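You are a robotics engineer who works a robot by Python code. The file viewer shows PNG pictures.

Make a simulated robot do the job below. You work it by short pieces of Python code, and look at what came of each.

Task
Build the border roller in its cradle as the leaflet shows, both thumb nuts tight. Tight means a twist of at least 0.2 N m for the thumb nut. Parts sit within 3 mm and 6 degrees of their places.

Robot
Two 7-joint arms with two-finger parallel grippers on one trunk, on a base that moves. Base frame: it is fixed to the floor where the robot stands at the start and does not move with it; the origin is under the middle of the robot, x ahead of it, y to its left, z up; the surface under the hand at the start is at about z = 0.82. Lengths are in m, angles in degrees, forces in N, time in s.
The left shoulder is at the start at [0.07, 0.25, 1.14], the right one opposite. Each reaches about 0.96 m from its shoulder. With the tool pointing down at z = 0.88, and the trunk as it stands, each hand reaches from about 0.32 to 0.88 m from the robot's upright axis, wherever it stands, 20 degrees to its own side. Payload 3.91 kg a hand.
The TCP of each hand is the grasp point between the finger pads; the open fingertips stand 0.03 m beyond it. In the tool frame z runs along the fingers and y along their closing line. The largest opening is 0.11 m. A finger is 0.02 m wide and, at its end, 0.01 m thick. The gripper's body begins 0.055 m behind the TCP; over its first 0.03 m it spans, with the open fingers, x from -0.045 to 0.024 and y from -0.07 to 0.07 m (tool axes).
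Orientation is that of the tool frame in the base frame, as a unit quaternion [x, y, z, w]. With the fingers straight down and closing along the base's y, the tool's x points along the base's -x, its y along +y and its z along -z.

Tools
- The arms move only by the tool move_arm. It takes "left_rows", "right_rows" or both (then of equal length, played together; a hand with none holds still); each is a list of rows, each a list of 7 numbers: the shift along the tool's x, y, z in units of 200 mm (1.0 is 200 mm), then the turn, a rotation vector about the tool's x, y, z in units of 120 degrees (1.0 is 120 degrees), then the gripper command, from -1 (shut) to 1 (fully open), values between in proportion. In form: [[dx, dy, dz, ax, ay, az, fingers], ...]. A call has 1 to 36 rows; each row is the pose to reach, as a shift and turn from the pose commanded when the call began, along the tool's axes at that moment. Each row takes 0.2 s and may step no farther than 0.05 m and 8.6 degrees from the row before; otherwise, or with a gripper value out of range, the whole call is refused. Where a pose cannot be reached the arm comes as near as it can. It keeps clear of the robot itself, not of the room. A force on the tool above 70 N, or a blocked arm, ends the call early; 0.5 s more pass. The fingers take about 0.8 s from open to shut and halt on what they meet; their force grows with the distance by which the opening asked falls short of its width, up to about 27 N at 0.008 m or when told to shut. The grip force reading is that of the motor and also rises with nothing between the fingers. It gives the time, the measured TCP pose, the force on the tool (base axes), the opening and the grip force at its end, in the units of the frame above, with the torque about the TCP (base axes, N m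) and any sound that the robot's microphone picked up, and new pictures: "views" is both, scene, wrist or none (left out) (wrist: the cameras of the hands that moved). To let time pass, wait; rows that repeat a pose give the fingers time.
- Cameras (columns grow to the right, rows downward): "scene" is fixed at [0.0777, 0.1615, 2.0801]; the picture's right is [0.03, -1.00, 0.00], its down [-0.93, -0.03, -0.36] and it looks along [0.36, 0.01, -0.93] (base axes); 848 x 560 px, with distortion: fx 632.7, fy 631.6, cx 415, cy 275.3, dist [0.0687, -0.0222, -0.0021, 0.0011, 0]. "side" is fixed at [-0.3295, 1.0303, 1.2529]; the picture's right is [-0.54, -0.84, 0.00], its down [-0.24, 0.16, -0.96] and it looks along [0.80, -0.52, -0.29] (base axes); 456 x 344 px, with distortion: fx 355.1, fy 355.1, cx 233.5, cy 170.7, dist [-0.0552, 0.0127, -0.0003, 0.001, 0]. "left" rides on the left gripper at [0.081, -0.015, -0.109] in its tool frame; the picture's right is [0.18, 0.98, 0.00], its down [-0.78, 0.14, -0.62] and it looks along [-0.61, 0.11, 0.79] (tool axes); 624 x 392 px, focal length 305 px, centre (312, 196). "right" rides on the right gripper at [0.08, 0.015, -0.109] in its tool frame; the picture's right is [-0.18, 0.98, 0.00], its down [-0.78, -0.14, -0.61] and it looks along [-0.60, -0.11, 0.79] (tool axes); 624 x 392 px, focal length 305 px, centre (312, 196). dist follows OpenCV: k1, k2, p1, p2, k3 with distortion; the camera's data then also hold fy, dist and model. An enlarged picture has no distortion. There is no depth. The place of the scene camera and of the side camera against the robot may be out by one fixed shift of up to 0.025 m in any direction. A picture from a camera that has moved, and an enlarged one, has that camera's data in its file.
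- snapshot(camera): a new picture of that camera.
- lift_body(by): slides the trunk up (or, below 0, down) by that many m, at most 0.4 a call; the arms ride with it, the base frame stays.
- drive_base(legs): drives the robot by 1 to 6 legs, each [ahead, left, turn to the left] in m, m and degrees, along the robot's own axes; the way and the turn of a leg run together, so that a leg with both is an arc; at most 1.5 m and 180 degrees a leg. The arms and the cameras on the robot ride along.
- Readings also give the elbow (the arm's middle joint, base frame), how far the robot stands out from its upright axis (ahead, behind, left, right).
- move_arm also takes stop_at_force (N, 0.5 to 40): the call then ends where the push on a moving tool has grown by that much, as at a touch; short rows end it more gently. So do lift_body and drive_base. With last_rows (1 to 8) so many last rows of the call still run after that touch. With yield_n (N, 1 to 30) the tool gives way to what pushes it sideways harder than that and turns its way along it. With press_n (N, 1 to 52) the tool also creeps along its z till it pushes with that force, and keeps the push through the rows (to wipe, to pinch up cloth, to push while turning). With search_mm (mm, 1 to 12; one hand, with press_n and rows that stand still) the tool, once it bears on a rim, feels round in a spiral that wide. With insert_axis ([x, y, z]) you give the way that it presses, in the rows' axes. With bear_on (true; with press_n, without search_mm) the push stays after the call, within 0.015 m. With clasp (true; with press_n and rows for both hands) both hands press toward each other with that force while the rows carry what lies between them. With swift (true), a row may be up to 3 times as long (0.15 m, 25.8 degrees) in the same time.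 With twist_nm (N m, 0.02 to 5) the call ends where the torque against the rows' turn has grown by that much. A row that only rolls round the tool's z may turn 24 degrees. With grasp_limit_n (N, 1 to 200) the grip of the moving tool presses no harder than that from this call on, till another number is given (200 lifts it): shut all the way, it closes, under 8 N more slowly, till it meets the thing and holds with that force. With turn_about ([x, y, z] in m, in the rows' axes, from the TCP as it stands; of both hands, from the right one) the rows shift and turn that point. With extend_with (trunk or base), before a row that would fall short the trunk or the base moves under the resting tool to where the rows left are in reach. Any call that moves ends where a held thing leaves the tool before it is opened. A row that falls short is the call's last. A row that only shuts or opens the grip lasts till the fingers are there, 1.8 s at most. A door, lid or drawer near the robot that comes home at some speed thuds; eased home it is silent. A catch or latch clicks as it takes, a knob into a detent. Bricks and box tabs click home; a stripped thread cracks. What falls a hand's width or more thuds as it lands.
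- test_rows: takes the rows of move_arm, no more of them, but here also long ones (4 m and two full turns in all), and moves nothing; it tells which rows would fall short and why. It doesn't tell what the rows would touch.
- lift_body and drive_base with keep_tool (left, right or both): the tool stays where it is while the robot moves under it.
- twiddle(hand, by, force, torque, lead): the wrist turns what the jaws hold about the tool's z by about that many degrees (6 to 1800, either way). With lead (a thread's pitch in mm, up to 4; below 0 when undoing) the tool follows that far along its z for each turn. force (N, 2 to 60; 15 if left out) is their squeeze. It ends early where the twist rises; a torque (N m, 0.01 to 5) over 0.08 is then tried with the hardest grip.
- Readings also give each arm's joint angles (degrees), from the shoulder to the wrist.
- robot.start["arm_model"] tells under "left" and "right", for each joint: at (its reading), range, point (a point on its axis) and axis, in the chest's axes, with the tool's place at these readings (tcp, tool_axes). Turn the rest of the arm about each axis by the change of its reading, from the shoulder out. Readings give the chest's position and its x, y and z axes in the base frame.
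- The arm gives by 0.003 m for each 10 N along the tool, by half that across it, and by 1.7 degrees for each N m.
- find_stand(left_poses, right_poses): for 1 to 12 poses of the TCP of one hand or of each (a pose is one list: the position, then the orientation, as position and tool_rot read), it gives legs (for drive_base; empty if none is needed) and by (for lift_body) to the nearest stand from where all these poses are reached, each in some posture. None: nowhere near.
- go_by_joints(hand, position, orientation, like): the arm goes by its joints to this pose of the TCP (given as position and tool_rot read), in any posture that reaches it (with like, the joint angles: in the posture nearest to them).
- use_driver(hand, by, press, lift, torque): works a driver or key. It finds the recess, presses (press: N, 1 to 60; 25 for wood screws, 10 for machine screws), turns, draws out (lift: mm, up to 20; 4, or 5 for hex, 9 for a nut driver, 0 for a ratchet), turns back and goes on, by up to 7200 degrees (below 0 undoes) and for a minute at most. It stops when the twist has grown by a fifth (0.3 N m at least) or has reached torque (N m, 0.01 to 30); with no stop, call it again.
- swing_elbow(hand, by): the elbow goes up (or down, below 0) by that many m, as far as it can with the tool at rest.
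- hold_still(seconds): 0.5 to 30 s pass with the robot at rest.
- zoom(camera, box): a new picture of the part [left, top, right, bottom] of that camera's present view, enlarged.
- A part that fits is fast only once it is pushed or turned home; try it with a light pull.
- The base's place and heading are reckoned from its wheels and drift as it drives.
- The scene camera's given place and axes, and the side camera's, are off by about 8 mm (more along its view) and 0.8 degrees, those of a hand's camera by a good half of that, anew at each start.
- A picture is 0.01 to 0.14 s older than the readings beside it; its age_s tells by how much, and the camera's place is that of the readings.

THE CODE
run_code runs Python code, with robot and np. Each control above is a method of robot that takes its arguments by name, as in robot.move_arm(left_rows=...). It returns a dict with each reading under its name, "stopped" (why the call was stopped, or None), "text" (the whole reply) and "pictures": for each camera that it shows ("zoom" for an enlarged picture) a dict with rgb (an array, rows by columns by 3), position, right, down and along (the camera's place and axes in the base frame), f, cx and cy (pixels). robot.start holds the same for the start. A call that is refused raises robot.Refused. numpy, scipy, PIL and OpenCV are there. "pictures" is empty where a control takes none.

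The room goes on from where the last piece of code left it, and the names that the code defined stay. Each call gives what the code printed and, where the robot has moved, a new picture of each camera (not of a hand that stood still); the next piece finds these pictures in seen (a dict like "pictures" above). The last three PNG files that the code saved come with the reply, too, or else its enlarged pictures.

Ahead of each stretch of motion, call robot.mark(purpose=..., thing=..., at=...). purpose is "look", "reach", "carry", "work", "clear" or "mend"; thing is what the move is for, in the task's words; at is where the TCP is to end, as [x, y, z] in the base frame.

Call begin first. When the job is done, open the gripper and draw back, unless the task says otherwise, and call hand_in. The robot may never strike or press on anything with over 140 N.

Request:
begin()

```text
The code runs in /workdir/runs/start0.
time_s: 0.0
left_position: [0.5066, 0.3288, 1.1438]
left_tool_rot: [0.0, 1.0, -0.001, -0.001]
left_contact_force: [0.2, 0.1, -0.6]
left_moment: [-0.02, -0.03, -0.02]
left_width: 0.11
left_grip_force: 0.0
left_joint angles: [96.9, 59.1, -67.6, 109.0, 103.4, -115.2, 53.6]
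left_elbow: [0.2896, 0.5832, 1.1736]
right_position: [0.3986, -0.1439, 1.1356]
right_tool_rot: [0.0, 1.0, 0.0, 0.0]
right_contact_force: [0.7, 0.1, -0.5]
right_moment: [0.02, 0.0, 0.0]
right_width: 0.1101
right_grip_force: 0.1
right_joint angles: [92.1, 37.0, -58.4, 125.6, -68.1, 115.1, -86.0]
right_elbow: [0.3993, -0.4774, 1.1632]
trunk travel left (down, up): [-0.575, 0.365]
robot x, y, heading: [0.0027, 0.0005, -0.1]
stands out: [0.563, 0.29, 0.666, 0.559]
chest position: [0.0038, 0.001, 1.14]
chest axes: [[1.0, 0.0, -0.0036], [0.0, 1.0, -0.0006], [0.0036, 0.0006, 1.0]]
at 0 s; pictures: scene, right, left, side
```

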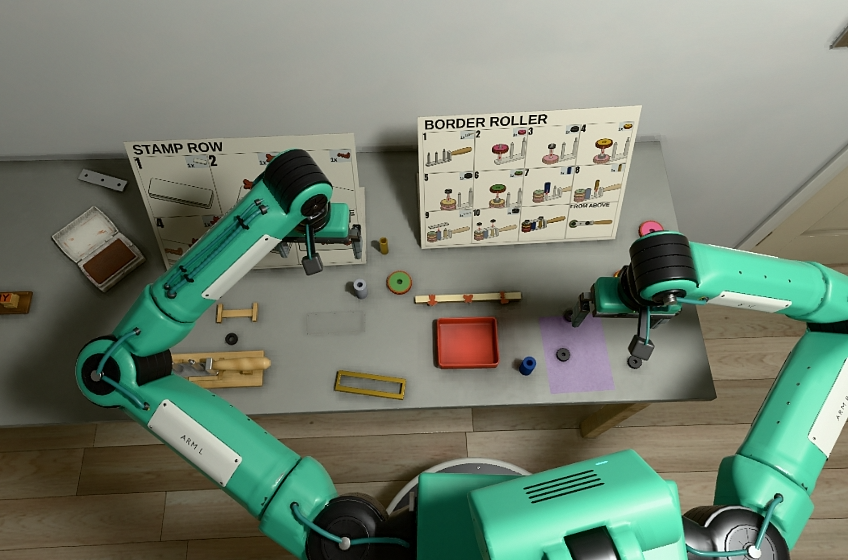

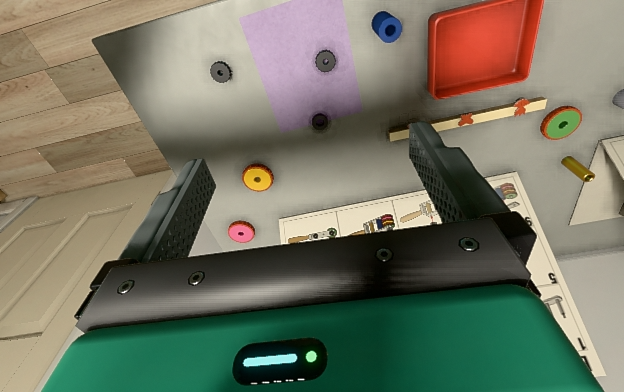

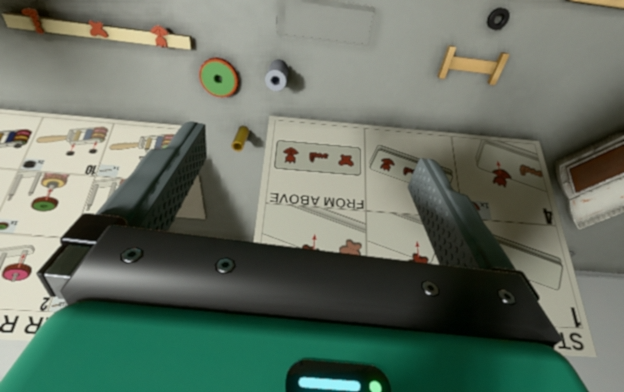

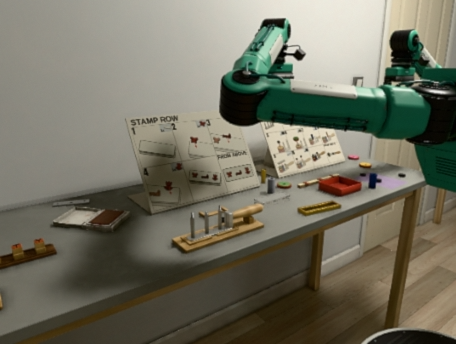

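```python
from PIL import Image
import cv2
def save(p,name):
    Image.fromarray(p['rgb']).save(name)
def Z(cam,box,name):
    r=robot.zoom(camera=cam,box=box)
    p=r['pictures']['zoom']; save(p,name); return p
p=Z('scene',[410,100,650,255],'leaf.png')
print(p['rgb'].shape, {k:v for k,v in p.items() if k!='rgb'})
print(robot.start.keys())
print(robot.start['arm_model'])
for k,v in robot.start['pictures'].items(): print(k,{a:b for a,b in v.items() if a!='rgb'})
```

```text
(565, 848, 3) {'position': array([0.0777, 0.1615, 2.0801]), 'right': array([ 0.0281, -0.9996,  0.    ]), 'down': array([-0.9308, -0.0261, -0.3645]), 'along': array([ 0.3644,  0.0102, -0.9312]), 'f': 2258.3, 'cx': 17.7, 'cy': 629.5, 'age_s': 0.028}
dict_keys(['stopped', 'text', 'time_s', 'left_position', 'left_tool_rot', 'left_contact_force', 'left_moment', 'left_width', 'left_grip_force', 'left_joint angles', 'left_elbow', 'right_position', 'right_tool_rot', 'right_contact_force', 'right_moment', 'right_width', 'right_grip_force', 'right_joint angles', 'right_elbow', 'trunk travel left (down, up)', 'robot x, y, heading', 'stands out', 'chest position', 'chest axes', 'pictures', 'arm_model'])
{'left': {'at': [96.91, 59.09, -67.65, 108.96, 103.44, -115.22, 53.58], 'range': [[-66.0, 170.0], [-23.0, 147.0], [-147.0, 147.0], [2.0, 144.0], [-164.0, 164.0], [-115.0, 115.0], [-172.0, 172.0]], 'point': [[0.0659, 0.1737, 0.0007], [0.0659, 0.2493, 0.0007], [0.1271, 0.3522, 0.0084], [0.2847, 0.5829, 0.0359], [0.3624, 0.5098, 0.0909], [0.4969, 0.3266, 0.1988], [0.4972, 0.3266, 0.1438]], 'axis': [[0.0, -1.0, -0.0006], [-0.1238, -0.0006, 0.9923], [-0.5098, -0.8579, -0.0641], [0.4383, -0.1948, -0.8775], [-0.5345, 0.7284, -0.4287], [-0.8047, -0.5936, -0.0053], [-0.006, -0.0008, 1.0]], 'slides': [False, False, False, False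, False, False, False], 'tcp': [0.498, 0.3267, 0.0088], 'tool_axes': [[-1.0, 0.0001, -0.006], [0.0001, 1.0, 0.0008], [0.006, 0.0008, -1.0]]}, 'right': {'at': [92.14, 36.99, -58.39, 125.6, -68.1, 115.11, -86.01], 'range': [[-66.0, 170.0], [-23.0, 147.0], [-147.0, 147.0], [2.0, 144.0], [-164.0, 164.0], [-115.0, 115.0], [-172.0, 172.0]], 'point': [[0.0659, -0.1751, 0.0005], [0.0659, -0.2507, 0.0004], [0.1617, -0.3229, 0.0043], [0.395, -0.4778, 0.0242], [0.4059, -0.3728, 0.0813], [0.3894, -0.1455, 0.1881], [0.3897, -0.1455, 0.1331]], 'axis': [[0.0, -1.0, -0.0006], [0.0409, 0.0006, -0.9992], [0.798, -0.6017, 0.0323], [-0.3499, -0.4192, 0.8378], [-0.0657, 0.9031, 0.4244], [-0.9976, -0.0696, -0.0063], [0.0063, 0.0004, -1.0]], 'slides': [False, False, False, False, False, False, False], 'tcp': [0.3906, -0.1455, -0.0019], 'tool_axes': [[-1.0, -0.0001, -0.0063], [-0.0001, 1.0, 0.0004], [0.0063, 0.0004, -1.0]]}}
scene {'position': array([0.0777, 0.1615, 2.0801]), 'right': array([ 0.0281, -0.9996,  0.    ]), 'down': array([-0.9308, -0.0261, -0.3645]), 'along': array([ 0.3644,  0.0102, -0.9312]), 'f': 632.7, 'cx': 415.0, 'cy': 275.3, 'fy': 631.6, 'dist': array([ 0.0687, -0.0222, -0.0021,  0.0011,  0.    ]), 'model': 'radial', 'age_s': 0.028}
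right {'position': array([ 0.3198, -0.128 ,  1.2437]), 'right': array([1.805e-01, 9.836e-01, 3.000e-04]), 'down': array([ 0.7764, -0.1427,  0.6138]), 'along': array([ 0.6038, -0.1105, -0.7894]), 'f': 304.8, 'cx': 312.0, 'cy': 196.0, 'age_s': 0.035}
left {'position': array([0.426 , 0.3131, 1.2554]), 'right': array([-0.1783,  0.984 ,  0.0014]), 'down': array([0.777 , 0.14  , 0.6138]), 'along': array([ 0.6037,  0.1106, -0.7894]), 'f': 304.8, 'cx': 312.0, 'cy': 196.0, 'age_s': 0.016}
side {'position': array([-0.3295,  1.0303,  1.2529]), 'right': array([-0.5447, -0.8387,  0.    ]), 'down': array([-0.2416,  0.1569, -0.9576]), 'along': array([ 0.8031, -0.5216, -0.2881]), 'f': 355.1, 'cx': 233.5, 'cy': 170.7, 'fy': 355.1, 'dist': array([-0.0552,  0.0127, -0.0003,  0.001 ,  0.    ]), 'model': 'radial', 'age_s': 0.027}
at 0 s; pictures: leaf.png
```

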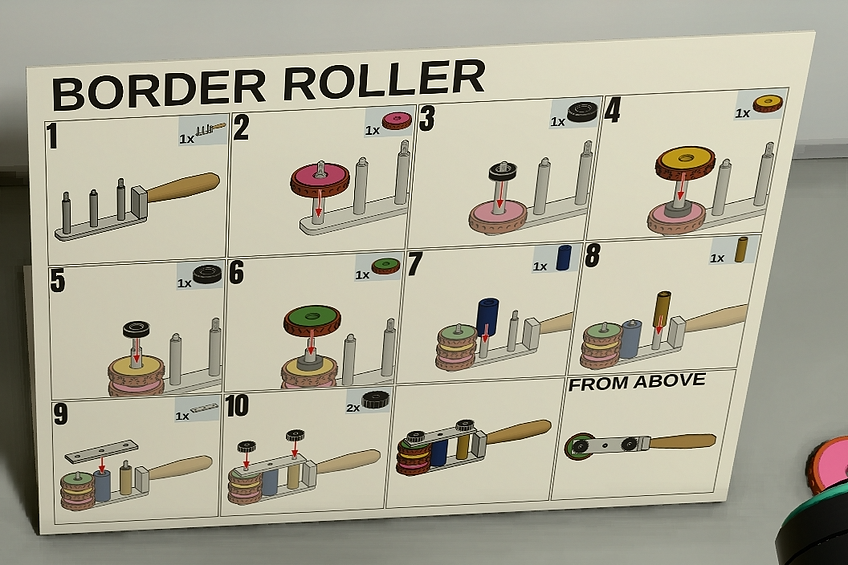

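```python
Z('scene',[418,122,530,197],'l1.png')
Z('scene',[520,115,640,195],'l2.png')
Z('scene',[418,180,530,255],'l3.png')
```

```text
at 0 s; pictures: l1.png, l2.png, l3.png
```

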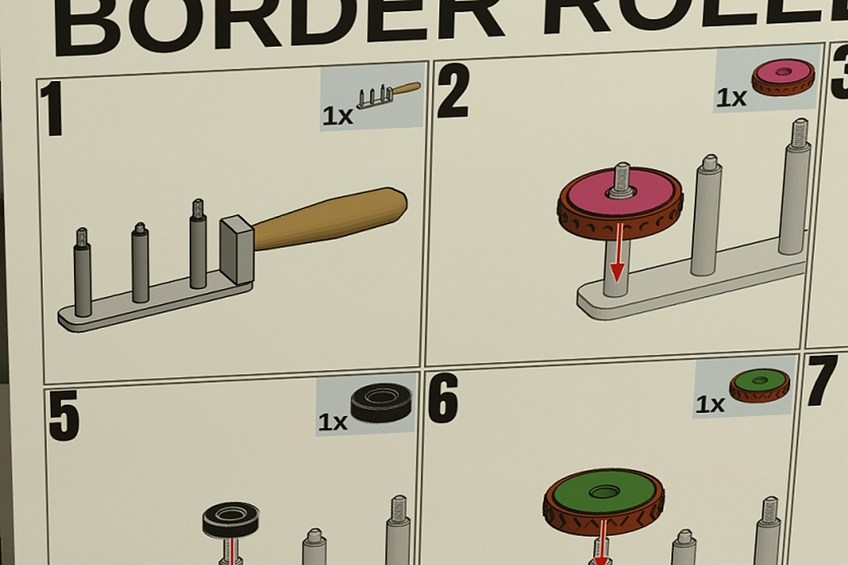

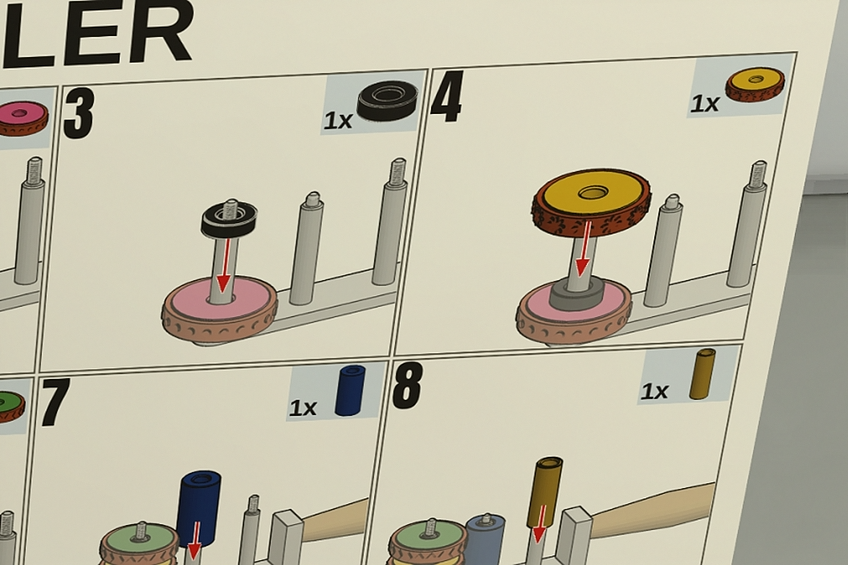

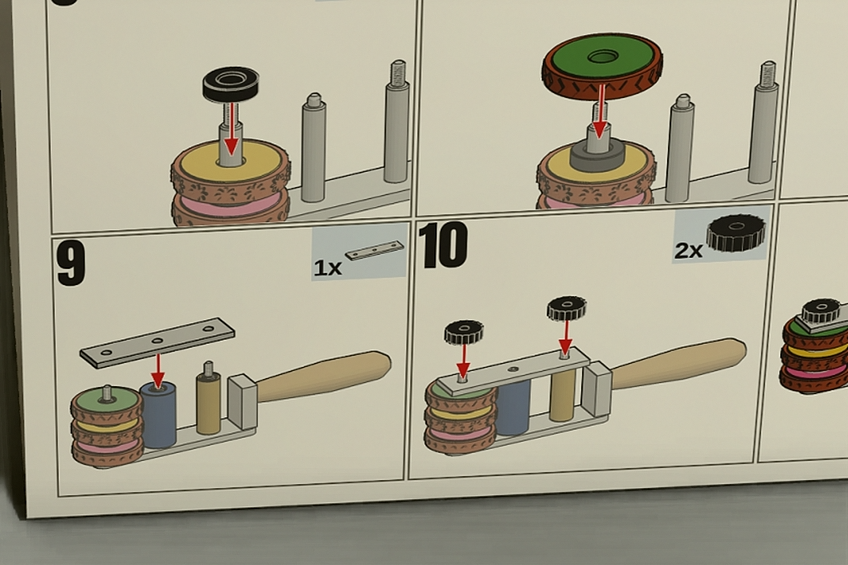

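```python
Z('scene',[515,175,625,248],'l4.png')
Z('scene',[150,280,310,400],'cr.png')
Z('scene',[500,200,720,410],'parts.png')
```

```text
at 0 s; pictures: l4.png, cr.png, parts.png
```

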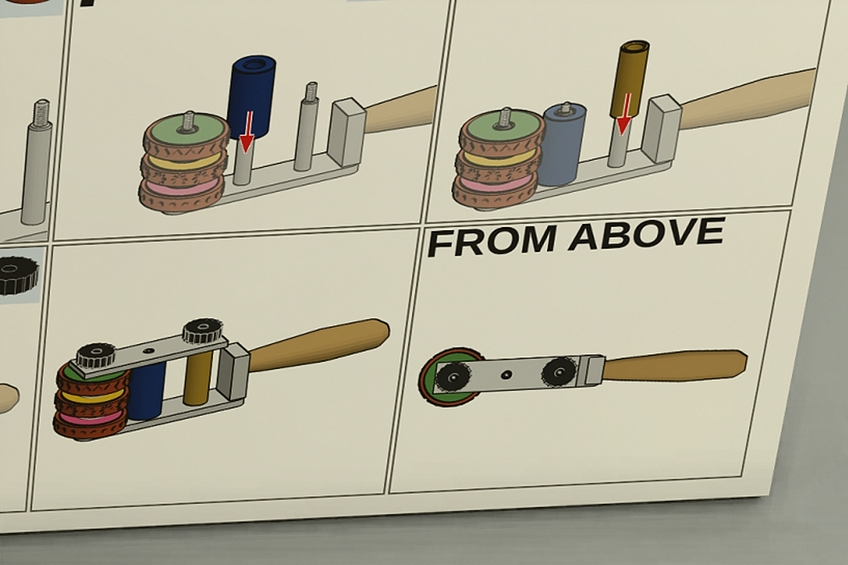

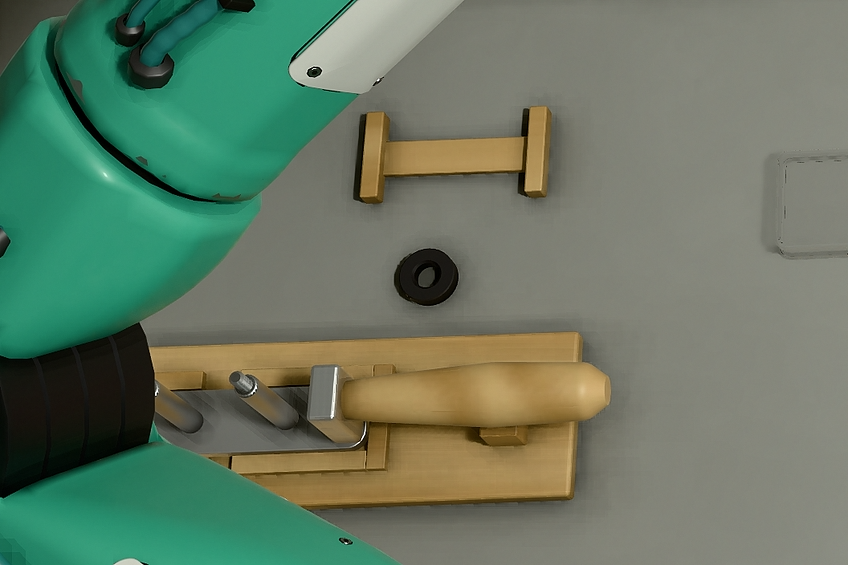

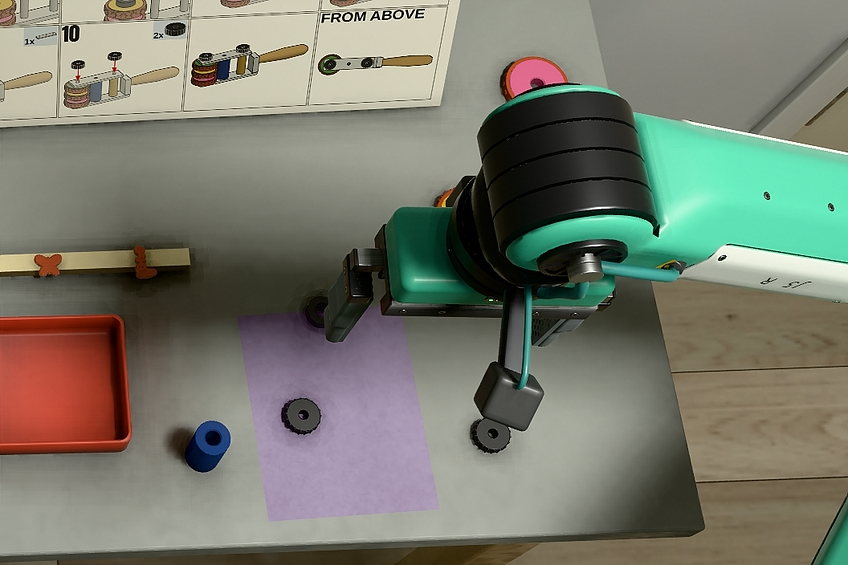

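```python
Z('scene',[330,225,430,305],'a.png')
Z('scene',[60,155,150,215],'b.png')
Z('side',[160,190,280,270],'c.png')
```

```text
at 0 s; pictures: a.png, b.png, c.png
```

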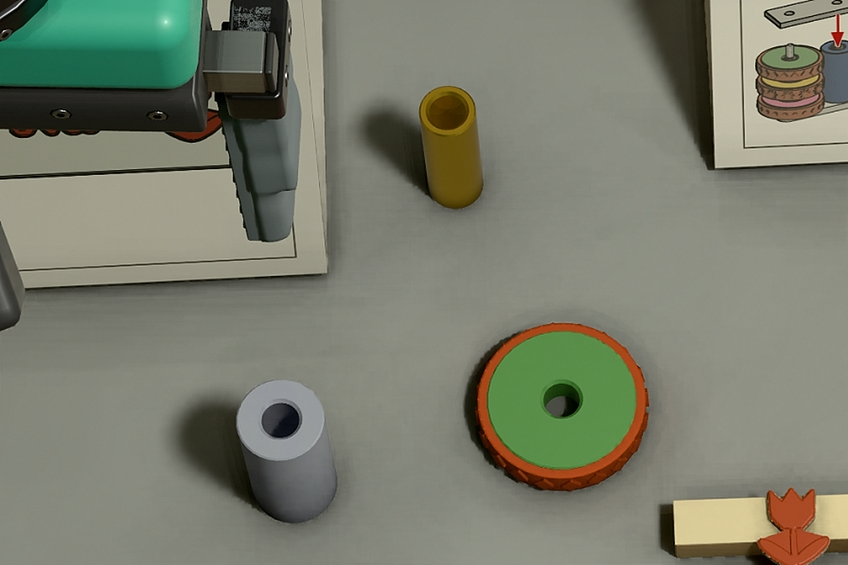

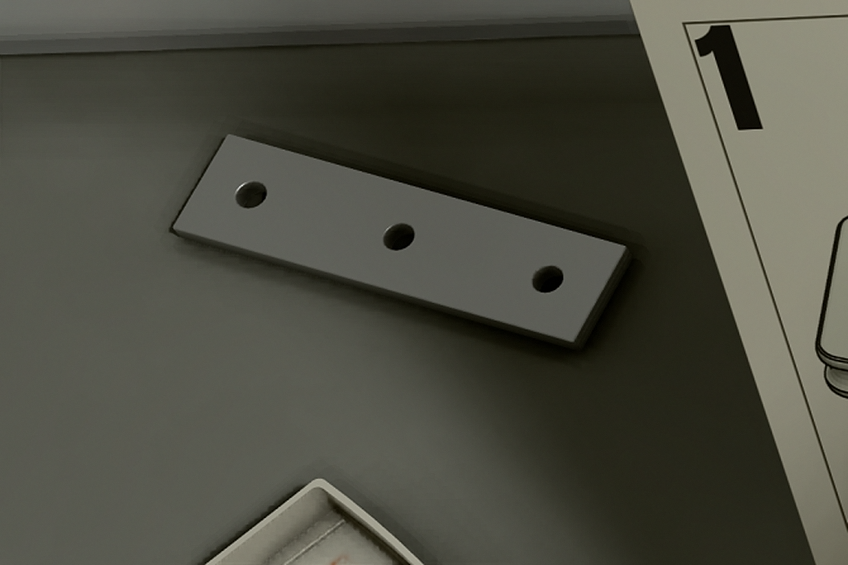

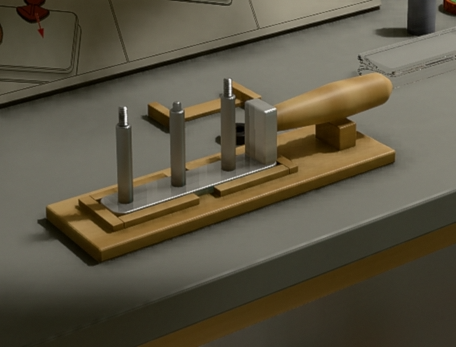

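```python
Z('right',[195,0,420,150],'a.png')
Z('right',[195,130,345,260],'b.png')
Z('left',[180,45,320,165],'c.png')
```

```text
at 0 s; pictures: a.png, b.png, c.png
```

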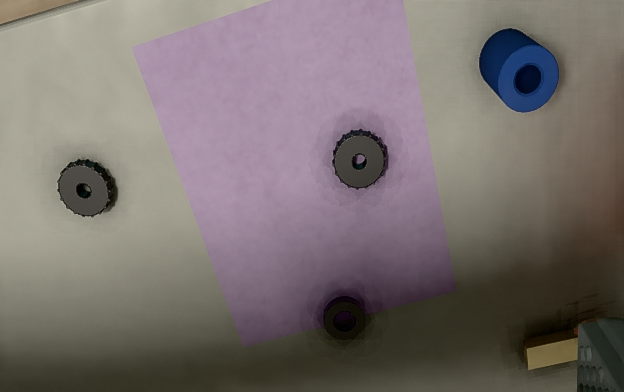

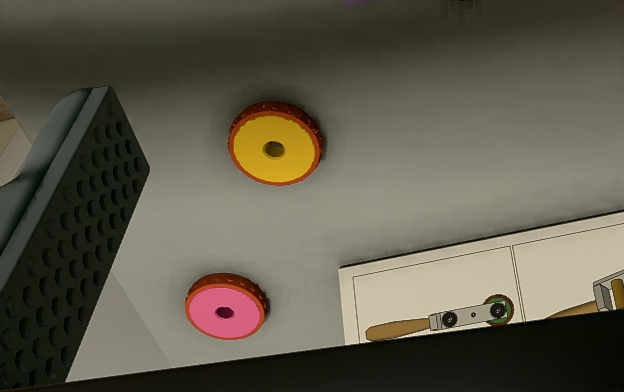

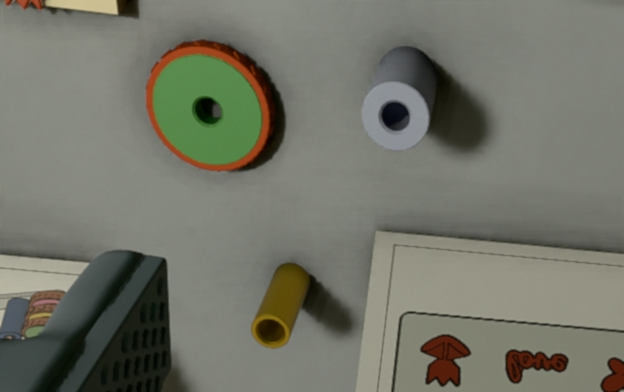

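```python
from scipy.spatial.transform import Rotation as Rot
np.set_printoptions(precision=4,suppress=True,linewidth=150)
def ray(p,u,v):
    if 'dist' in p and p.get('dist') is not None:
        K=np.array([[p['f'],0,p['cx']],[0,p.get('fy',p['f']),p['cy']],[0,0,1]])
        x,y=cv2.undistortPoints(np.array([[[u,v]]],float),K,np.array(p['dist'],float))[0,0]
    else:
        x=(u-p['cx'])/p['f']; y=(v-p['cy'])/p['f']
    d=np.array(p['along'])+x*np.array(p['right'])+y*np.array(p['down'])
    return np.array(p['position'],float),d/np.linalg.norm(d)
def onz(p,u,v,z):
    o,d=ray(p,u,v); return o+d*(z-o[2])/d[2]
def proj(p,X):
    X=np.array(X,float)-np.array(p['position'])
    x=X@np.array(p['right']);y=X@np.array(p['down']);z=X@np.array(p['along'])
    x/=z;y/=z
    if 'dist' in p:
        k1,k2,p1,p2,k3=p['dist']; r2=x*x+y*y
        s=1+k1*r2+k2*r2*r2+k3*r2**3
        x,y=x*s+2*p1*x*y+p2*(r2+2*x*x), y*s+p1*(r2+2*y*y)+2*p2*x*y
    return np.array([p['cx']+p['f']*x,p['cy']+p.get('fy',p['f'])*y])
def tri(rs):
    A=np.zeros((3,3));b=np.zeros(3)
    for o,d in rs:
        M=np.eye(3)-np.outer(d,d);A+=M;b+=M@o
    X=np.linalg.solve(A,b)
    return X,[float(np.linalg.norm((np.eye(3)-np.outer(d,d))@(X-o))) for o,d in rs]
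S=robot.start['pictures']
sc=S['scene']
for n,(u,v,z) in dict(pink=(651,230,.83),green=(399,281,.83),brass=(383,241,.86),grey=(361,285,.86),blue=(528,363,.86),nut1=(563,354,.83),nut2=(634,362,.83),spA=(570,316,.828),spB=(232,339,.828),strap=(103,180,.825),tabFR=(716,398,.82),tabFL=(0,427,.82),tabBR=(660,141,.82),post3=(198,361,.90),leafBL=(422,249,.82),leafBR=(615,238,.82),stampBR=(367,263,.82),stampBL=(165,271,.82)).items():
    print(n,onz(sc,u,v,z))
r=S['right']
for n,(u,v,z) in dict(pink=(242,233,.83),yellow=(257,179,.83),green=(562,123,.83),blue=(390,30,.86),nut1=(325,61,.83),nut2=(220,72,.83),spA=(320,122,.828)).items():
    print('R',n,onz(r,u,v,z))
l=S['left']
for n,(u,v,z) in dict(green=(218,78,.83),brass=(238,146,.86),grey=(275,80,.86),spB=(498,19,.828)).items():
    print('L',n,onz(l,u,v,z))
print(tri([ray(r,562,123),ray(l,218,78)]))
print(tri([ray(r,562,123),ray(l,218,78),ray(sc,399,281)]))
```

```text
pink [ 0.686  -0.3312  0.83  ]
green [0.553  0.2086 0.83  ]
brass [0.6312 0.2447 0.86  ]
grey [0.5305 0.2854 0.86  ]
blue [ 0.3766 -0.0514  0.86  ]
nut1 [ 0.4046 -0.1275  0.83  ]
nut2 [ 0.3927 -0.2668  0.83  ]
spA [ 0.4862 -0.147   0.828 ]
spB [0.4176 0.5436 0.828 ]
strap [0.7766 0.8763 0.825 ]
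tabFR [ 0.3284 -0.4206  0.82  ]
tabFL [0.2355 0.9599 0.82  ]
tabBR [ 0.9178 -0.3778  0.82  ]
post3 [0.3536 0.5793 0.9   ]
leafBL [0.6327 0.1618 0.82  ]
leafBR [ 0.6698 -0.2564  0.82  ]
stampBR [0.5964 0.2795 0.82  ]
stampBL [0.5652 0.7067 0.82  ]
R pink [ 0.6997 -0.3327  0.83  ]
R yellow [ 0.585  -0.2686  0.83  ]
R green [0.5699 0.1948 0.83  ]
R blue [ 0.3974 -0.0532  0.86  ]
R nut1 [ 0.4241 -0.1301  0.83  ]
R nut2 [ 0.4127 -0.2671  0.83  ]
R spA [ 0.5059 -0.1502  0.828 ]
L green [0.5742 0.2108 0.83  ]
L brass [0.6567 0.2459 0.86  ]
L grey [0.5534 0.2891 0.86  ]
L spB [0.4423 0.5482 0.828 ]
(array([0.5795, 0.2071, 0.8143]), [0.000124349753204406, 0.0001243497532045376])
(array([0.5729, 0.2076, 0.8133]), [0.006284254530127079, 0.006652079793532917, 0.012865828774673719])
at 0 s; pictures: none, as the robot has not moved
```

```python
zs1=Z('side',[110,95,290,230],'a.png')
zs2=Z('side',[240,110,420,245],'b.png')
zs3=Z('scene',[100,95,440,320],'c.png')
```

```text
at 0 s; pictures: a.png, b.png, c.png
```

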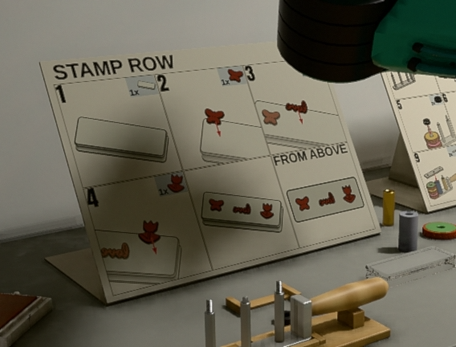

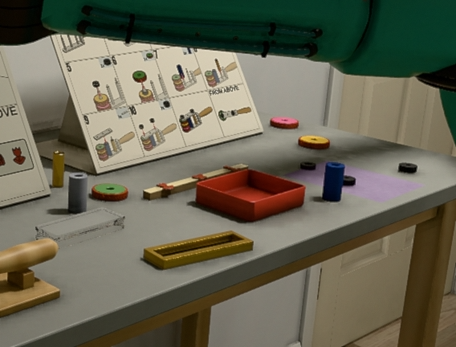

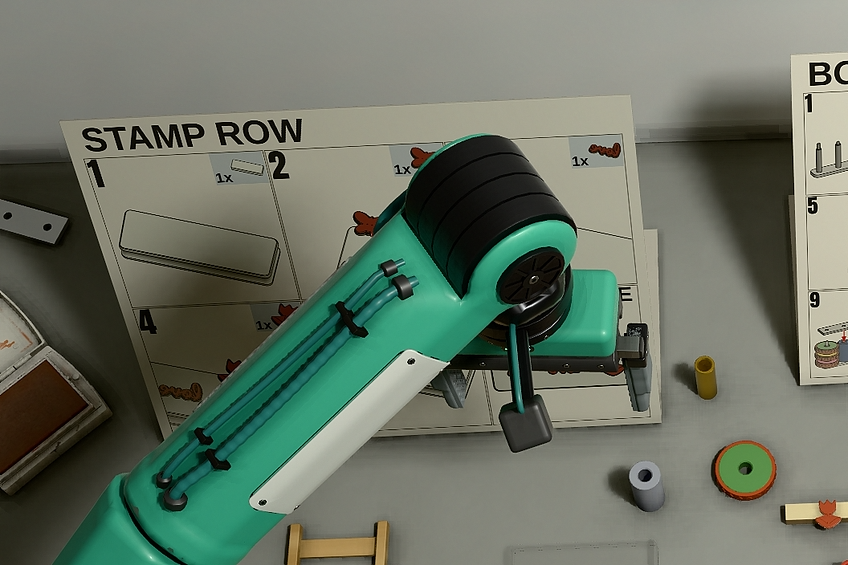

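```python
def ZZ(cam,box):
    p=robot.zoom(camera=cam,box=box)['pictures']['zoom']; p['cam']=cam; return p
for k in S: S[k]['cam']=k
for p,c in((zs1,'side'),(zs2,'side'),(zs3,'scene')): p['cam']=c
sA=ZZ('scene',[330,225,430,305]); sB=ZZ('scene',[60,155,150,215]); dC=ZZ('side',[160,190,280,270])
sC=ZZ('scene',[150,280,310,400]); sP=ZZ('scene',[500,200,720,410]); sL=ZZ('scene',[410,100,650,255])
rA=ZZ('right',[195,0,420,150]); rB=ZZ('right',[195,130,345,260]); lA=ZZ('left',[180,45,320,165])
rC=ZZ('right',[520,80,624,230]); lB=ZZ('left',[420,0,560,160])
save(rC,'a.png'); save(lB,'b.png')
```

```text
at 0 s; pictures: a.png, b.png
```

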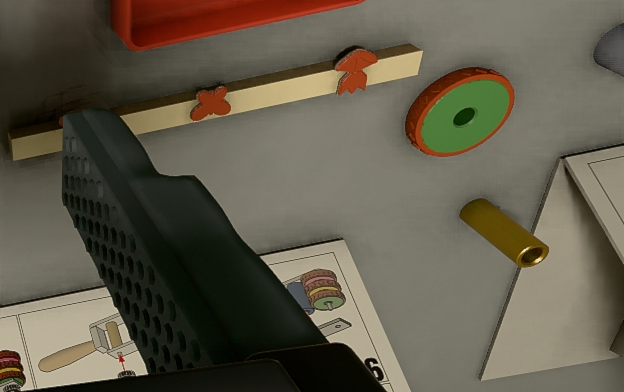

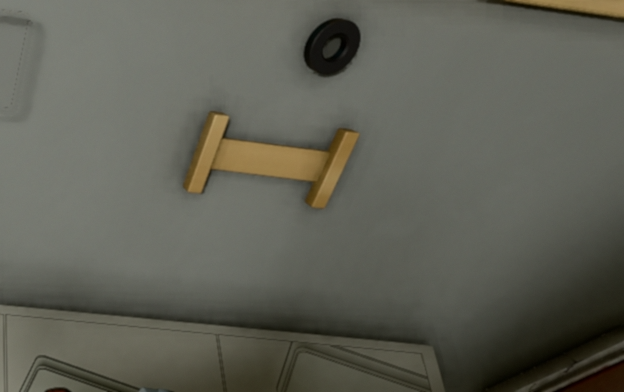

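```python
from scipy.optimize import least_squares
def Rcam(p): 
    M=np.array([p['right'],p['down'],p['along']],float).T
    u,_,vt=np.linalg.svd(M); return u@vt
def nrm(p,u,v):
    if 'dist' in p:
        K=np.array([[p['f'],0,p['cx']],[0,p.get('fy',p['f']),p['cy']],[0,0,1]])
        return cv2.undistortPoints(np.array([[[u,v]]],float),K,np.array(p['dist'],float))[0,0]
    return np.array([(u-p['cx'])/p['f'],(v-p['cy'])/p['f']])
OBS0=[]
def ob(L,p,name,u,v,s=1.5): L.append((p['cam'],np.array(p['position'],float),Rcam(p),nrm(p,u,v),s/p['f'],name))
for a in [(sA,'green',562,399),(lA,'green',208,110),(rC,'green',464,117),(zs2,'green',110,189),
 (sA,'brass',447,111),(lA,'brass',270,331),(rC,'brass',532,255),(zs2,'brass',58,151),(zs1,'brass',389,191),
 (sA,'grey',281,419),(lA,'grey',395,116),(zs2,'grey',78,175),(zs1,'grey',408,213),
 (sP,'blue',212,438),(rA,'blue',528,79),(zs2,'blue',335,163),
 (sP,'nut1',303,414),(rA,'nut1',359,162),(sP,'nut2',492,434),(rA,'nut2',84,190),(zs2,'nut2',408,165),
 (rB,'pink',225,312),(sP,'pink',536,82),(zs2,'pink',284,120),(rB,'yellow',274,149),(zs2,'yellow',314,139),
 (rA,'spA',345,321),(zs2,'spA',308,164),(sC,'spB',428,274),(lB,'spB',334,47),
 (sA,'stBR',327,271),(lA,'stBR',377,232),(rC,'stBR',561,157),(zs1,'stBR',380,233),
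 (zs3,'stBL',164,437),(lB,'stBL',432,346),(zs1,'stBL',107,302),
 (zs3,'stTL',60,121),(zs1,'stTL',39,62),
 (sA,'bdBL',715,167),(rC,'bdBL',343,239),(zs2,'bdBL',97,173),(sL,'bdBR',727,501),(rB,'bdBR',340,268),(zs2,'bdBR',263,132),
 (sC,'post3',237,378),(dC,'post3',227,80),
 ]: ob(OBS0,*a,s=2.0)
def bundle(OBS,cams,extra=None,prior=None,X0=None):
    names=sorted({o[5] for o in OBS}); ni={n:i for i,n in enumerate(names)}
    init=[]
    for n in names:
        rs=[(o[1],(lambda d:d/np.linalg.norm(d))(o[2]@np.r_[o[3],1])) for o in OBS if o[5]==n]
        init.append(X0[n] if X0 and n in X0 else tri(rs)[0])
    nc=len(cams)
    def unpack(x): return {c:x[6*i:6*i+6] for i,c in enumerate(cams)},{n:x[6*nc+3*i:6*nc+3*i+3] for n,i in ni.items()}
    def res(x):
        C,P=unpack(x); out=[]
        Rc={c:Rot.from_rotvec(C[c][3:]).as_matrix() for c in C}
        for c,pos,R,xy,s,n in OBS:
            X=Rc[c].T@(R.T@(P[n]-pos)-C[c][:3])
            out+=list((X[:2]/X[2]-xy)/s)
        for c in cams:
            st,sr=prior[c]; out+=list(C[c][:3]/st)+list(C[c][3:]/np.radians(sr))
        if extra: out+=list(extra(C,P))
        return np.array(out)
    r=least_squares(res,np.r_[np.zeros(6*nc),np.ravel(init)],x_scale=0.001,loss='soft_l1',f_scale=2)
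    C,P=unpack(r.x); return C,P,r
def ex0(C,P):
    z=P['stBR'][2]
    return [(P[n][2]-z)/0.0007 for n in('stBL','bdBL','bdBR')]+[(P['green'][2]-P[n][2])/0.0003 for n in('pink','yellow')]+[(P['nut1'][2]-P['nut2'][2])/0.0003,(P['spA'][2]-P['spB'][2])/0.0003,(P['grey'][2]-P['blue'][2])/0.001]
C0,P0,r=bundle(OBS0,['scene','side','left','right'],ex0,dict(scene=(0.015,0.6),side=(0.015,0.6),left=(0.003,0.35),right=(0.003,0.35)))
for c in C0: print(c,C0[c][:3],np.degrees(C0[c][3:]))
for n in P0: print(n,P0[n])
print(np.round(r.fun[:2*len(OBS0)],1))
```

```text
scene [ 0.0012 -0.0074  0.0061] [ 0.5877 -0.1245  0.1613]
side [ 0.0098  0.0154 -0.0004] [-0.0217  0.0997 -0.3383]
left [-0.     -0.0011  0.004 ] [ 0.0357 -0.1989  0.2074]
right [-0.0002  0.0015 -0.0049] [-0.0166  0.5153 -0.0822]
bdBL [0.6575 0.1658 0.8184]
bdBR [ 0.6907 -0.2549  0.8183]
blue [ 0.3957 -0.0503  0.8671]
brass [0.6522 0.2458 0.8663]
green [0.5763 0.2101 0.8256]
grey [0.5518 0.2898 0.867 ]
nut1 [ 0.4268 -0.1263  0.8254]
nut2 [ 0.4153 -0.2668  0.8254]
pink [ 0.7092 -0.3333  0.8256]
post3 [0.3776 0.5989 0.8951]
spA [ 0.5112 -0.1469  0.8213]
spB [0.4445 0.5505 0.8213]
stBL [0.59   0.7065 0.8185]
stBR [0.6199 0.2837 0.8183]
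stTL [0.7397 0.7156 1.0783]
yellow [ 0.5912 -0.2667  0.8256]
[-0.1  0.1 -0.1  0.3 -0.2 -0.3 -0.  -0.3  0.4 -0.2  0.5 -0.2  0.2  0.1  0.5  0.7  0.1 -0.3 -0.   0.1  0.1  0.3  0.2 -0.2  0.5 -0.1  0.2  0.5  0.2
  0.3 -0.   0.6 -0.1  0.3 -0.   0.2 -0.2  0.1 -0.2  0.  -0.2 -0.1  0.3  0.3  0.4  0.4 -0.2 -0.2 -0.  -0.  -0.2  0.  -0.1 -0.1 -0.3 -0.1 -0.2 -0.4
 -0.2 -0.5  0.2 -0.6 -0.1 -0.7  0.8  0.2  0.5 -0.5  0.4  2.7 -0.4  0.9 -1.1  0.4 -0.2 -0.2  0.4  0.3 -0.1 -0.2 -0.3 -0.4  0.   0.2 -0.8 -0.3 -0.8
 -0.2  0.  -0.4  0.   0.  -0.1 -0. ]
at 0 s; pictures: none, as the robot has not moved
```

```python
def corr(p,C):
    c=C[p['cam']]; R=Rcam(p); q=dict(p)
    q['position']=np.array(p['position'])+R@c[:3]; R2=R@Rot.from_rotvec(c[3:]).as_matrix()
    q['right'],q['down'],q['along']=R2.T; return q
d=corr(dC,C0); s=corr(sC,C0); b=corr(sB,C0); a=corr(sA,C0); pp=corr(sP,C0)
print('post1',onz(d,122,108,.8951),'post3',onz(d,227,80,.8951))
print('post2 base',onz(d,178,184,.835),onz(d,125,200,.835),onz(d,229,167,.835))
for n,uv in dict(h1=(251,194),h2=(399,236),h3=(548,279),c1=(228,135),c2=(627,246),c3=(574,343),c4=(173,230)).items(): print(n,onz(b,*uv,.820))
D=lambda p,A,B,z: np.linalg.norm(onz(p,*A,z)-onz(p,*B,z))
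print('wheel',D(a,(477,399),(647,399),.8256),'bore',D(a,(543,399),(582,399),.8256),'grey',D(a,(237,419),(325,419),.867),'brass',D(a,(419,111),(476,111),.867),D(a,(428,111),(467,111),.867))
print('spacer',D(s,(398,274),(459,274),.8213),'nut',D(pp,(285,414),(321,414),.8254),'blue',D(pp,(194,438),(230,438),.867))
for n,uv in dict(crFR=(573,498),crBR=(581,333),crB=(152,347),crF=(310,507)).items(): print(n,onz(s,*uv,.827))
print('neck',[onz(s,*uv,.882) for uv in[(312,365),(337,365),(333,419),(307,419)]], 'handle end',onz(s,608,390,.865))
sc2=corr(S['scene'],C0)
for n,uv in dict(tabFR=(716,398),tabFL=(0,427),tabF=(400,411),tabBR=(660,141),inkA=(142,259),inkB=(102,292),inkC=(92,206),inkD=(52,236)).items(): print(n,onz(sc2,*uv,.815))
print('bdTL',onz(corr(sL,C0),27,68,1.078),'bdTR',onz(corr(sL,C0),816,31,1.078),'stTR',onz(corr(zs3,C0),631,95,1.078))
```

```text
post1 [0.373  0.6791 0.8951] post3 [0.3774 0.5989 0.8951]
post2 base [0.3666 0.6433 0.835 ] [0.365  0.6828 0.835 ] [0.3702 0.602  0.835 ]
h1 [0.8174 0.9247 0.82  ]
h2 [0.8066 0.8863 0.82  ]
h3 [0.7957 0.8479 0.82  ]
c1 [0.8337 0.9339 0.82  ]
c2 [0.8052 0.8306 0.82  ]
c3 [0.7784 0.8382 0.82  ]
c4 [0.8069 0.9414 0.82  ]
wheel 0.05118539578432954 bore 0.011742523313197568 grey 0.025584017762174713 brass 0.01703890932606628 0.011658201114975614
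spacer 0.026657530643771153 nut 0.027099089383915705 blue 0.026066482157140042
crFR [0.3463 0.474  0.827 ]
crBR [0.4179 0.4789 0.827 ]
crB [0.407 0.663 0.827]
crF [0.3397 0.5846 0.827 ]
neck [array([0.3871, 0.5739, 0.882 ]), array([0.3873, 0.5636, 0.882 ]), array([0.3648, 0.5619, 0.882 ]), array([0.3645, 0.5725, 0.882 ])] handle end [0.3839 0.4552 0.865 ]
tabFR [ 0.3498 -0.419   0.815 ]
tabFL [0.2598 0.967  0.815 ]
tabF [0.3053 0.1999 0.815 ]
tabBR [ 0.9448 -0.3799  0.815 ]
inkA [0.6183 0.7665 0.815 ]
inkB [0.5406 0.8349 0.815 ]
inkC [0.7428 0.8984 0.815 ]
inkD [0.667  0.9675 0.815 ]
bdTL [0.8107 0.1777 1.078 ] bdTR [ 0.8445 -0.2425  1.078 ] stTR [0.7725 0.2955 1.078 ]
at 0 s; pictures: none, as the robot has not moved
```

```python
def Rdown(yaw,tilt=0,tdir=0):
    # yaw 0: tool x along -X. tilt: fingers lean toward heading tdir
    R=Rot.from_euler('z',yaw,degrees=True)*Rot.from_quat([0,1,0,0])
    if tilt:
        ax=np.array([np.sin(np.radians(tdir)),-np.cos(np.radians(tdir)),0]); R=Rot.from_rotvec(ax*np.radians(tilt))*R
    return R
def pose(p,R): return [float(v) for v in p]+[float(v) for v in R.as_quat()]
rp=[pose([.709,-.333,.846],Rdown(0)),pose([.415,-.267,.846],Rdown(0)),pose([.373,.679,.86],Rdown(90)),pose([.373,.679,.97],Rdown(90)),pose([.652,.246,.87],Rdown(45))]
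lp=[pose([.8066,.886,.846],Rdown(74))]
print(robot.find_stand(right_poses=rp)['text'])
print(robot.find_stand(left_poses=lp)['text'])
print(robot.find_stand(left_poses=lp,right_poses=rp)['text'])
AM=robot.start['arm_model']
def fk(h,q):
    m=AM[h]; R=np.eye(3); t=np.zeros(3); pts=[]; axs=[]
    for i in range(7):
        a=np.array(m['axis'][i]); a=a/np.linalg.norm(a); p=np.array(m['point'][i])
        pts.append(R@p+t); axs.append(R@a)
        Ri=Rot.from_rotvec(a*np.radians(q[i]-m['at'][i])).as_matrix()
        t=R@(p-Ri@p)+t; R=R@Ri
    return R@np.array(m['tcp'])+t, R@np.array(m['tool_axes']).T, np.array(pts), np.array(axs)
print(fk('right',[0,0,0,0,0,0,0])[2],fk('right',[0,0,0,0,0,0,0])[0])
```

```text
legs: [[0.15, 0.3, 0.0], [0.0, 0.0, 30.0]]
by: 0.0
legs: [[0.3, 0.225, 0.0]]
by: 0.0
legs: [[0.15, 0.45, 0.0]]
by: -0.1
[[ 0.0659 -0.1751  0.0005]
 [ 0.0658 -0.2507  0.0005]
 [ 0.0663 -0.2506 -0.1196]
 [ 0.0873 -0.2504 -0.3995]
 [ 0.0677 -0.2503 -0.5179]
 [ 0.0686 -0.2501 -0.7696]
 [ 0.0688 -0.2501 -0.8246]] [ 0.0694 -0.2501 -0.9596]
at 0 s; pictures: scene, side
```

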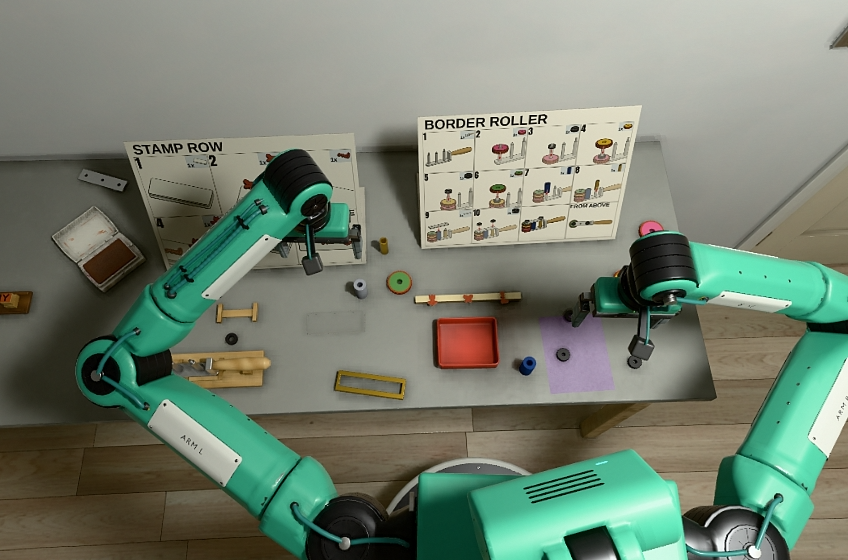

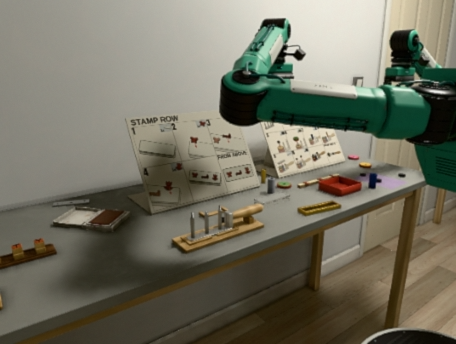

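```python
T=dict(pink=(.709,-.333,.846),yellow=(.591,-.267,.846),spA=(.511,-.147,.846),spB=(.4445,.5505,.846),green=(.576,.21,.846),blue=(.396,-.05,.87),blueH=(.396,-.05,.98),brass=(.652,.246,.87),nut1=(.427,-.126,.846),nut1H=(.427,-.126,.98),nut2=(.415,-.267,.846),p1=(.373,.679,.86),p1H=(.373,.679,.98),p3=(.3775,.599,.88))
def inchest(p,st):
    xb,yb,hd,zt=st
    return Rot.from_euler('z',-hd,degrees=True).apply(np.array(p)-[xb,yb,zt])
out=[]
for xb in np.arange(0,0.13,0.02):
  for yb in np.arange(0.2,0.5,0.02):
    for hd in range(0,45,5):
      for zt in (1.14,1.19,1.24):
        st=(xb,yb,hd,zt)
        W=inchest(np.array(list(T.values()))+[0,0,.19],st)
        ds=np.linalg.norm(W-[.066,-.25,0],axis=1)
        p1=W[-3];p3=W[-1]
        m=min(ds.min()-.27,.74-ds.max(),p3[0]-.37,.30-p1[1])
        out.append((m,st,ds.min(),ds.max(),p1[:2],p3[:2]))
out.sort(key=lambda a:-a[0])
for zt in (1.14,1.19,1.24):
    for o in [o for o in out if o[1][3]==zt][:4]: print(np.round(o[0],3),np.round(o[1],2),*[np.round(v,3) for v in o[2:]])
zz=ZZ('side',[330,60,456,344]); save(zz,'a.png')
```

```text
0.023 [ 0.02  0.34 40.    1.14] 0.293 0.717 [0.488 0.033] [ 0.44  -0.031]
0.023 [ 0.    0.3  15.    1.14] 0.297 0.717 [0.458 0.27 ] [0.442 0.191]
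0.022 [ 0.04  0.36 35.    1.14] 0.292 0.714 [0.456 0.07 ] [0.414 0.002]
0.022 [ 0.04  0.36 40.    1.14] 0.3 0.718 [0.46 0.03] [ 0.412 -0.034]
0.02 [ 0.06  0.36 40.    1.19] 0.29 0.715 [0.445 0.043] [ 0.397 -0.021]
0.018 [ 0.02  0.32 15.    1.19] 0.288 0.722 [0.434 0.255] [0.418 0.177]
0.017 [ 0.04  0.36 35.    1.19] 0.291 0.723 [0.456 0.07 ] [0.414 0.002]
0.016 [ 0.02  0.34 35.    1.19] 0.286 0.722 [0.484 0.075] [0.441 0.007]
0.017 [ 0.06  0.36 35.    1.24] 0.288 0.723 [0.439 0.082] [0.397 0.014]
0.016 [ 0.02  0.3  15.    1.24] 0.286 0.723 [0.439 0.275] [0.423 0.196]
0.015 [ 0.04  0.34 40.    1.24] 0.29 0.725 [0.473 0.046] [ 0.425 -0.019]
0.014 [ 0.    0.3  25.    1.24] 0.284 0.725 [0.498 0.186] [0.468 0.111]
at 0 s; pictures: a.png
```

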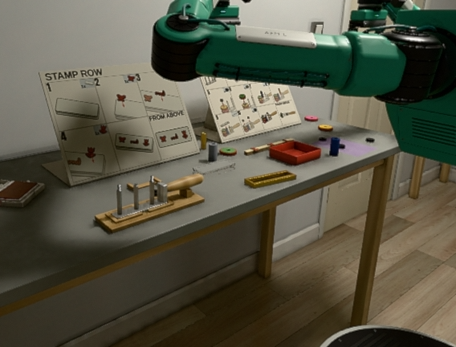

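```python
from scipy.spatial.transform import Slerp
from scipy.interpolate import PchipInterpolator
ST=dict(robot.start); 
def upd(r):
    for k,v in r.items():
        if k not in('pictures',): ST[k]=v
    return r
def cur(h): return np.array(ST[h+'_position'],float),Rot.from_quat(ST[h+'_tool_rot'])
def gcmd(w): return float(np.clip(w/0.11*2-1,-1,1))
GR={'left':1.0,'right':1.0}
def path(p0,R0,wps,g0,vmax=0.046,wmax=7.5,rnd=0.04,ease=True):
    """wps: (pos,R,grip). Smooth rounded path -> list of (pos,R,grip)"""
    P=[np.array(p0,float)]+[np.array(w[0],float) for w in wps]; Rs=[R0]+[w[1] for w in wps]; G=[g0]+[w[2] for w in wps]
    L=[max(np.linalg.norm(P[i+1]-P[i]),np.degrees((Rs[i].inv()*Rs[i+1]).magnitude())/wmax*vmax,1e-5) for i in range(len(wps))]
    s=np.r_[0,np.cumsum(L)]; sl=Slerp(s,Rot.concatenate(Rs)); P=np.array(P)
    lin=lambda t: np.array([np.interp(t,s,P[:,k]) for k in range(3)])
    def pos(t):
        for i in range(1,len(s)-1):
            r=min(rnd,L[i-1]/2,L[i]/2)
            if abs(t-s[i])<r:
                u=(t-s[i]+r)/(2*r); return (1-u)**2*lin(s[i]-r)+2*u*(1-u)*P[i]+u*u*lin(s[i]+r)
        return lin(t)
    for n in range(1,200):
        w=np.ones(n)
        if ease and n>=3:
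            for k,f in enumerate((0.35,0.7)):
                if k<n/2: w[k]=min(w[k],f); w[n-1-k]=min(w[n-1-k],f)
        if s[-1]*w.max()/w.sum()<=vmax: break
    ts=np.minimum(np.cumsum(w)/w.sum()*s[-1],s[-1])
    return [(pos(t),sl(t),float(np.interp(t,s,G))) for t in ts]
def torows(p0,R0,pts):
    return [[float(v) for v in np.r_[R0.inv().apply(p-p0)/0.2,np.degrees((R0.inv()*R).as_rotvec())/120,g]] for p,R,g in pts]
def rep(r,h):
    p,R=cur(h); e=(R*Rot.from_quat([0,1,0,0]).inv()).as_euler('zyx',degrees=True)
    print(h,'t',r.get('time_s'),'p',p,'ypr',np.round(e,2),'F',ST[h+'_contact_force'],'M',ST[h+'_moment'],'w',ST[h+'_width'],'g',ST[h+'_grip_force'],'stop',r['stopped'])
    print('   q',ST[h+'_joint angles'],'elbow',ST[h+'_elbow'],'chest',ST['chest position'])
    ex=[l for l in r['text'].split('\n') if not any(l.startswith(k) for k in('left_','right_','time_s','trunk travel','robot x','stands out','chest '))]
    if ex: print('   ',ex)
def go(h,wps,hold=0,vmax=0.046,wmax=7.5,rnd=0.04,ease=True,test=False,**kw):
    p0,R0=cur(h); g=GR[h]; W=[];R=R0
    for w in wps:
        R=w[1] if w[1] is not None else R; g=w[2] if w[2] is not None else g; W.append((w[0],R,g))
    pts=path(p0,R0,W,GR[h],vmax,wmax,rnd,ease); pts+=[pts[-1]]*hold
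    rows=torows(p0,R0,pts)
    if test: print(len(rows),robot.test_rows(**{h+'_rows':rows})['text']); return pts
    r=upd(robot.move_arm(**{h+'_rows':rows},**kw)); GR[h]=g; rep(r,h); return r
def mark(pu,th,at): robot.mark(purpose=pu,thing=th,at=[float(v) for v in at])
def tostand(p,R,st):
    Rz=Rot.from_euler('z',-st[2],degrees=True); return Rz.apply(np.array(p)-[st[0],st[1],0]),Rz*R
A=(0.01,0.325,25); B=(0.07,0.47,0)
YW=dict(pink=20,yellow=0,spA=-10,spB=94,green=45,blue=-30,blueH=-30,brass=60,nut1=-20,nut1H=-20,nut2=-20,p1=94,p1H=94,p3=94)
for n in T: print(n,robot.find_stand(right_poses=[pose(*tostand(T[n],Rdown(YW[n]),A))])['text'].replace('\n',' '))
for y in(-106,74):
    p,R=tostand((.8066,.886,.846),Rdown(y),B); go('left',[(p+[0,0,.1],R,0),(p,R,0)],test=True)
def test_from(h,wps,st):
    p0,R0=cur(h); rows=torows(p0,R0,[(*tostand(p,R,st),0) for p,R in wps]); print(robot.test_rows(**{h+'_rows':rows})['text'])
test_from('right',[((.709,-.333,.98),Rdown(20)),(T['pink'],Rdown(20)),((.66,-.3,.98),Rdown(20)),((.52,.0,.98),Rdown(35)),((.52,.35,.98),Rdown(70)),(T['p1H'],Rdown(94)),(T['p1'],Rdown(94)),(T['p1H'],Rdown(94)),((.52,.35,.98),Rdown(60)),((.52,.0,.98),Rdown(0)),(T['blueH'],Rdown(-30)),(T['blue'],Rdown(-30))],A)
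```

```text
pink legs: [[0.075, -0.075, 0.0]] by: 0.0
yellow legs: [] by: 0.0
spA legs: [] by: 0.0
spB legs: [] by: 0.0
green legs: [] by: 0.0
blue legs: [] by: 0.0
blueH legs: [] by: 0.0
brass legs: [] by: 0.0
nut1 legs: [] by: 0.0
nut1H legs: [] by: 0.0
nut2 legs: [] by: 0.0
p1 legs: [] by: 0.0
p1H legs: [] by: 0.0
p3 legs: [] by: 0.0
19 every row is in reach
14 every row is in reach
right hand would fall short: row 1, 2, 3, 4 (row 1: joint 7 at its end (1 is at the shoulder); short by 0.261 m and 2.0 degrees; another posture of the arm reaches the last pose; with extend_with the robot looks for a place from which the rows are in reach)
at 0 s; pictures: scene, side
```

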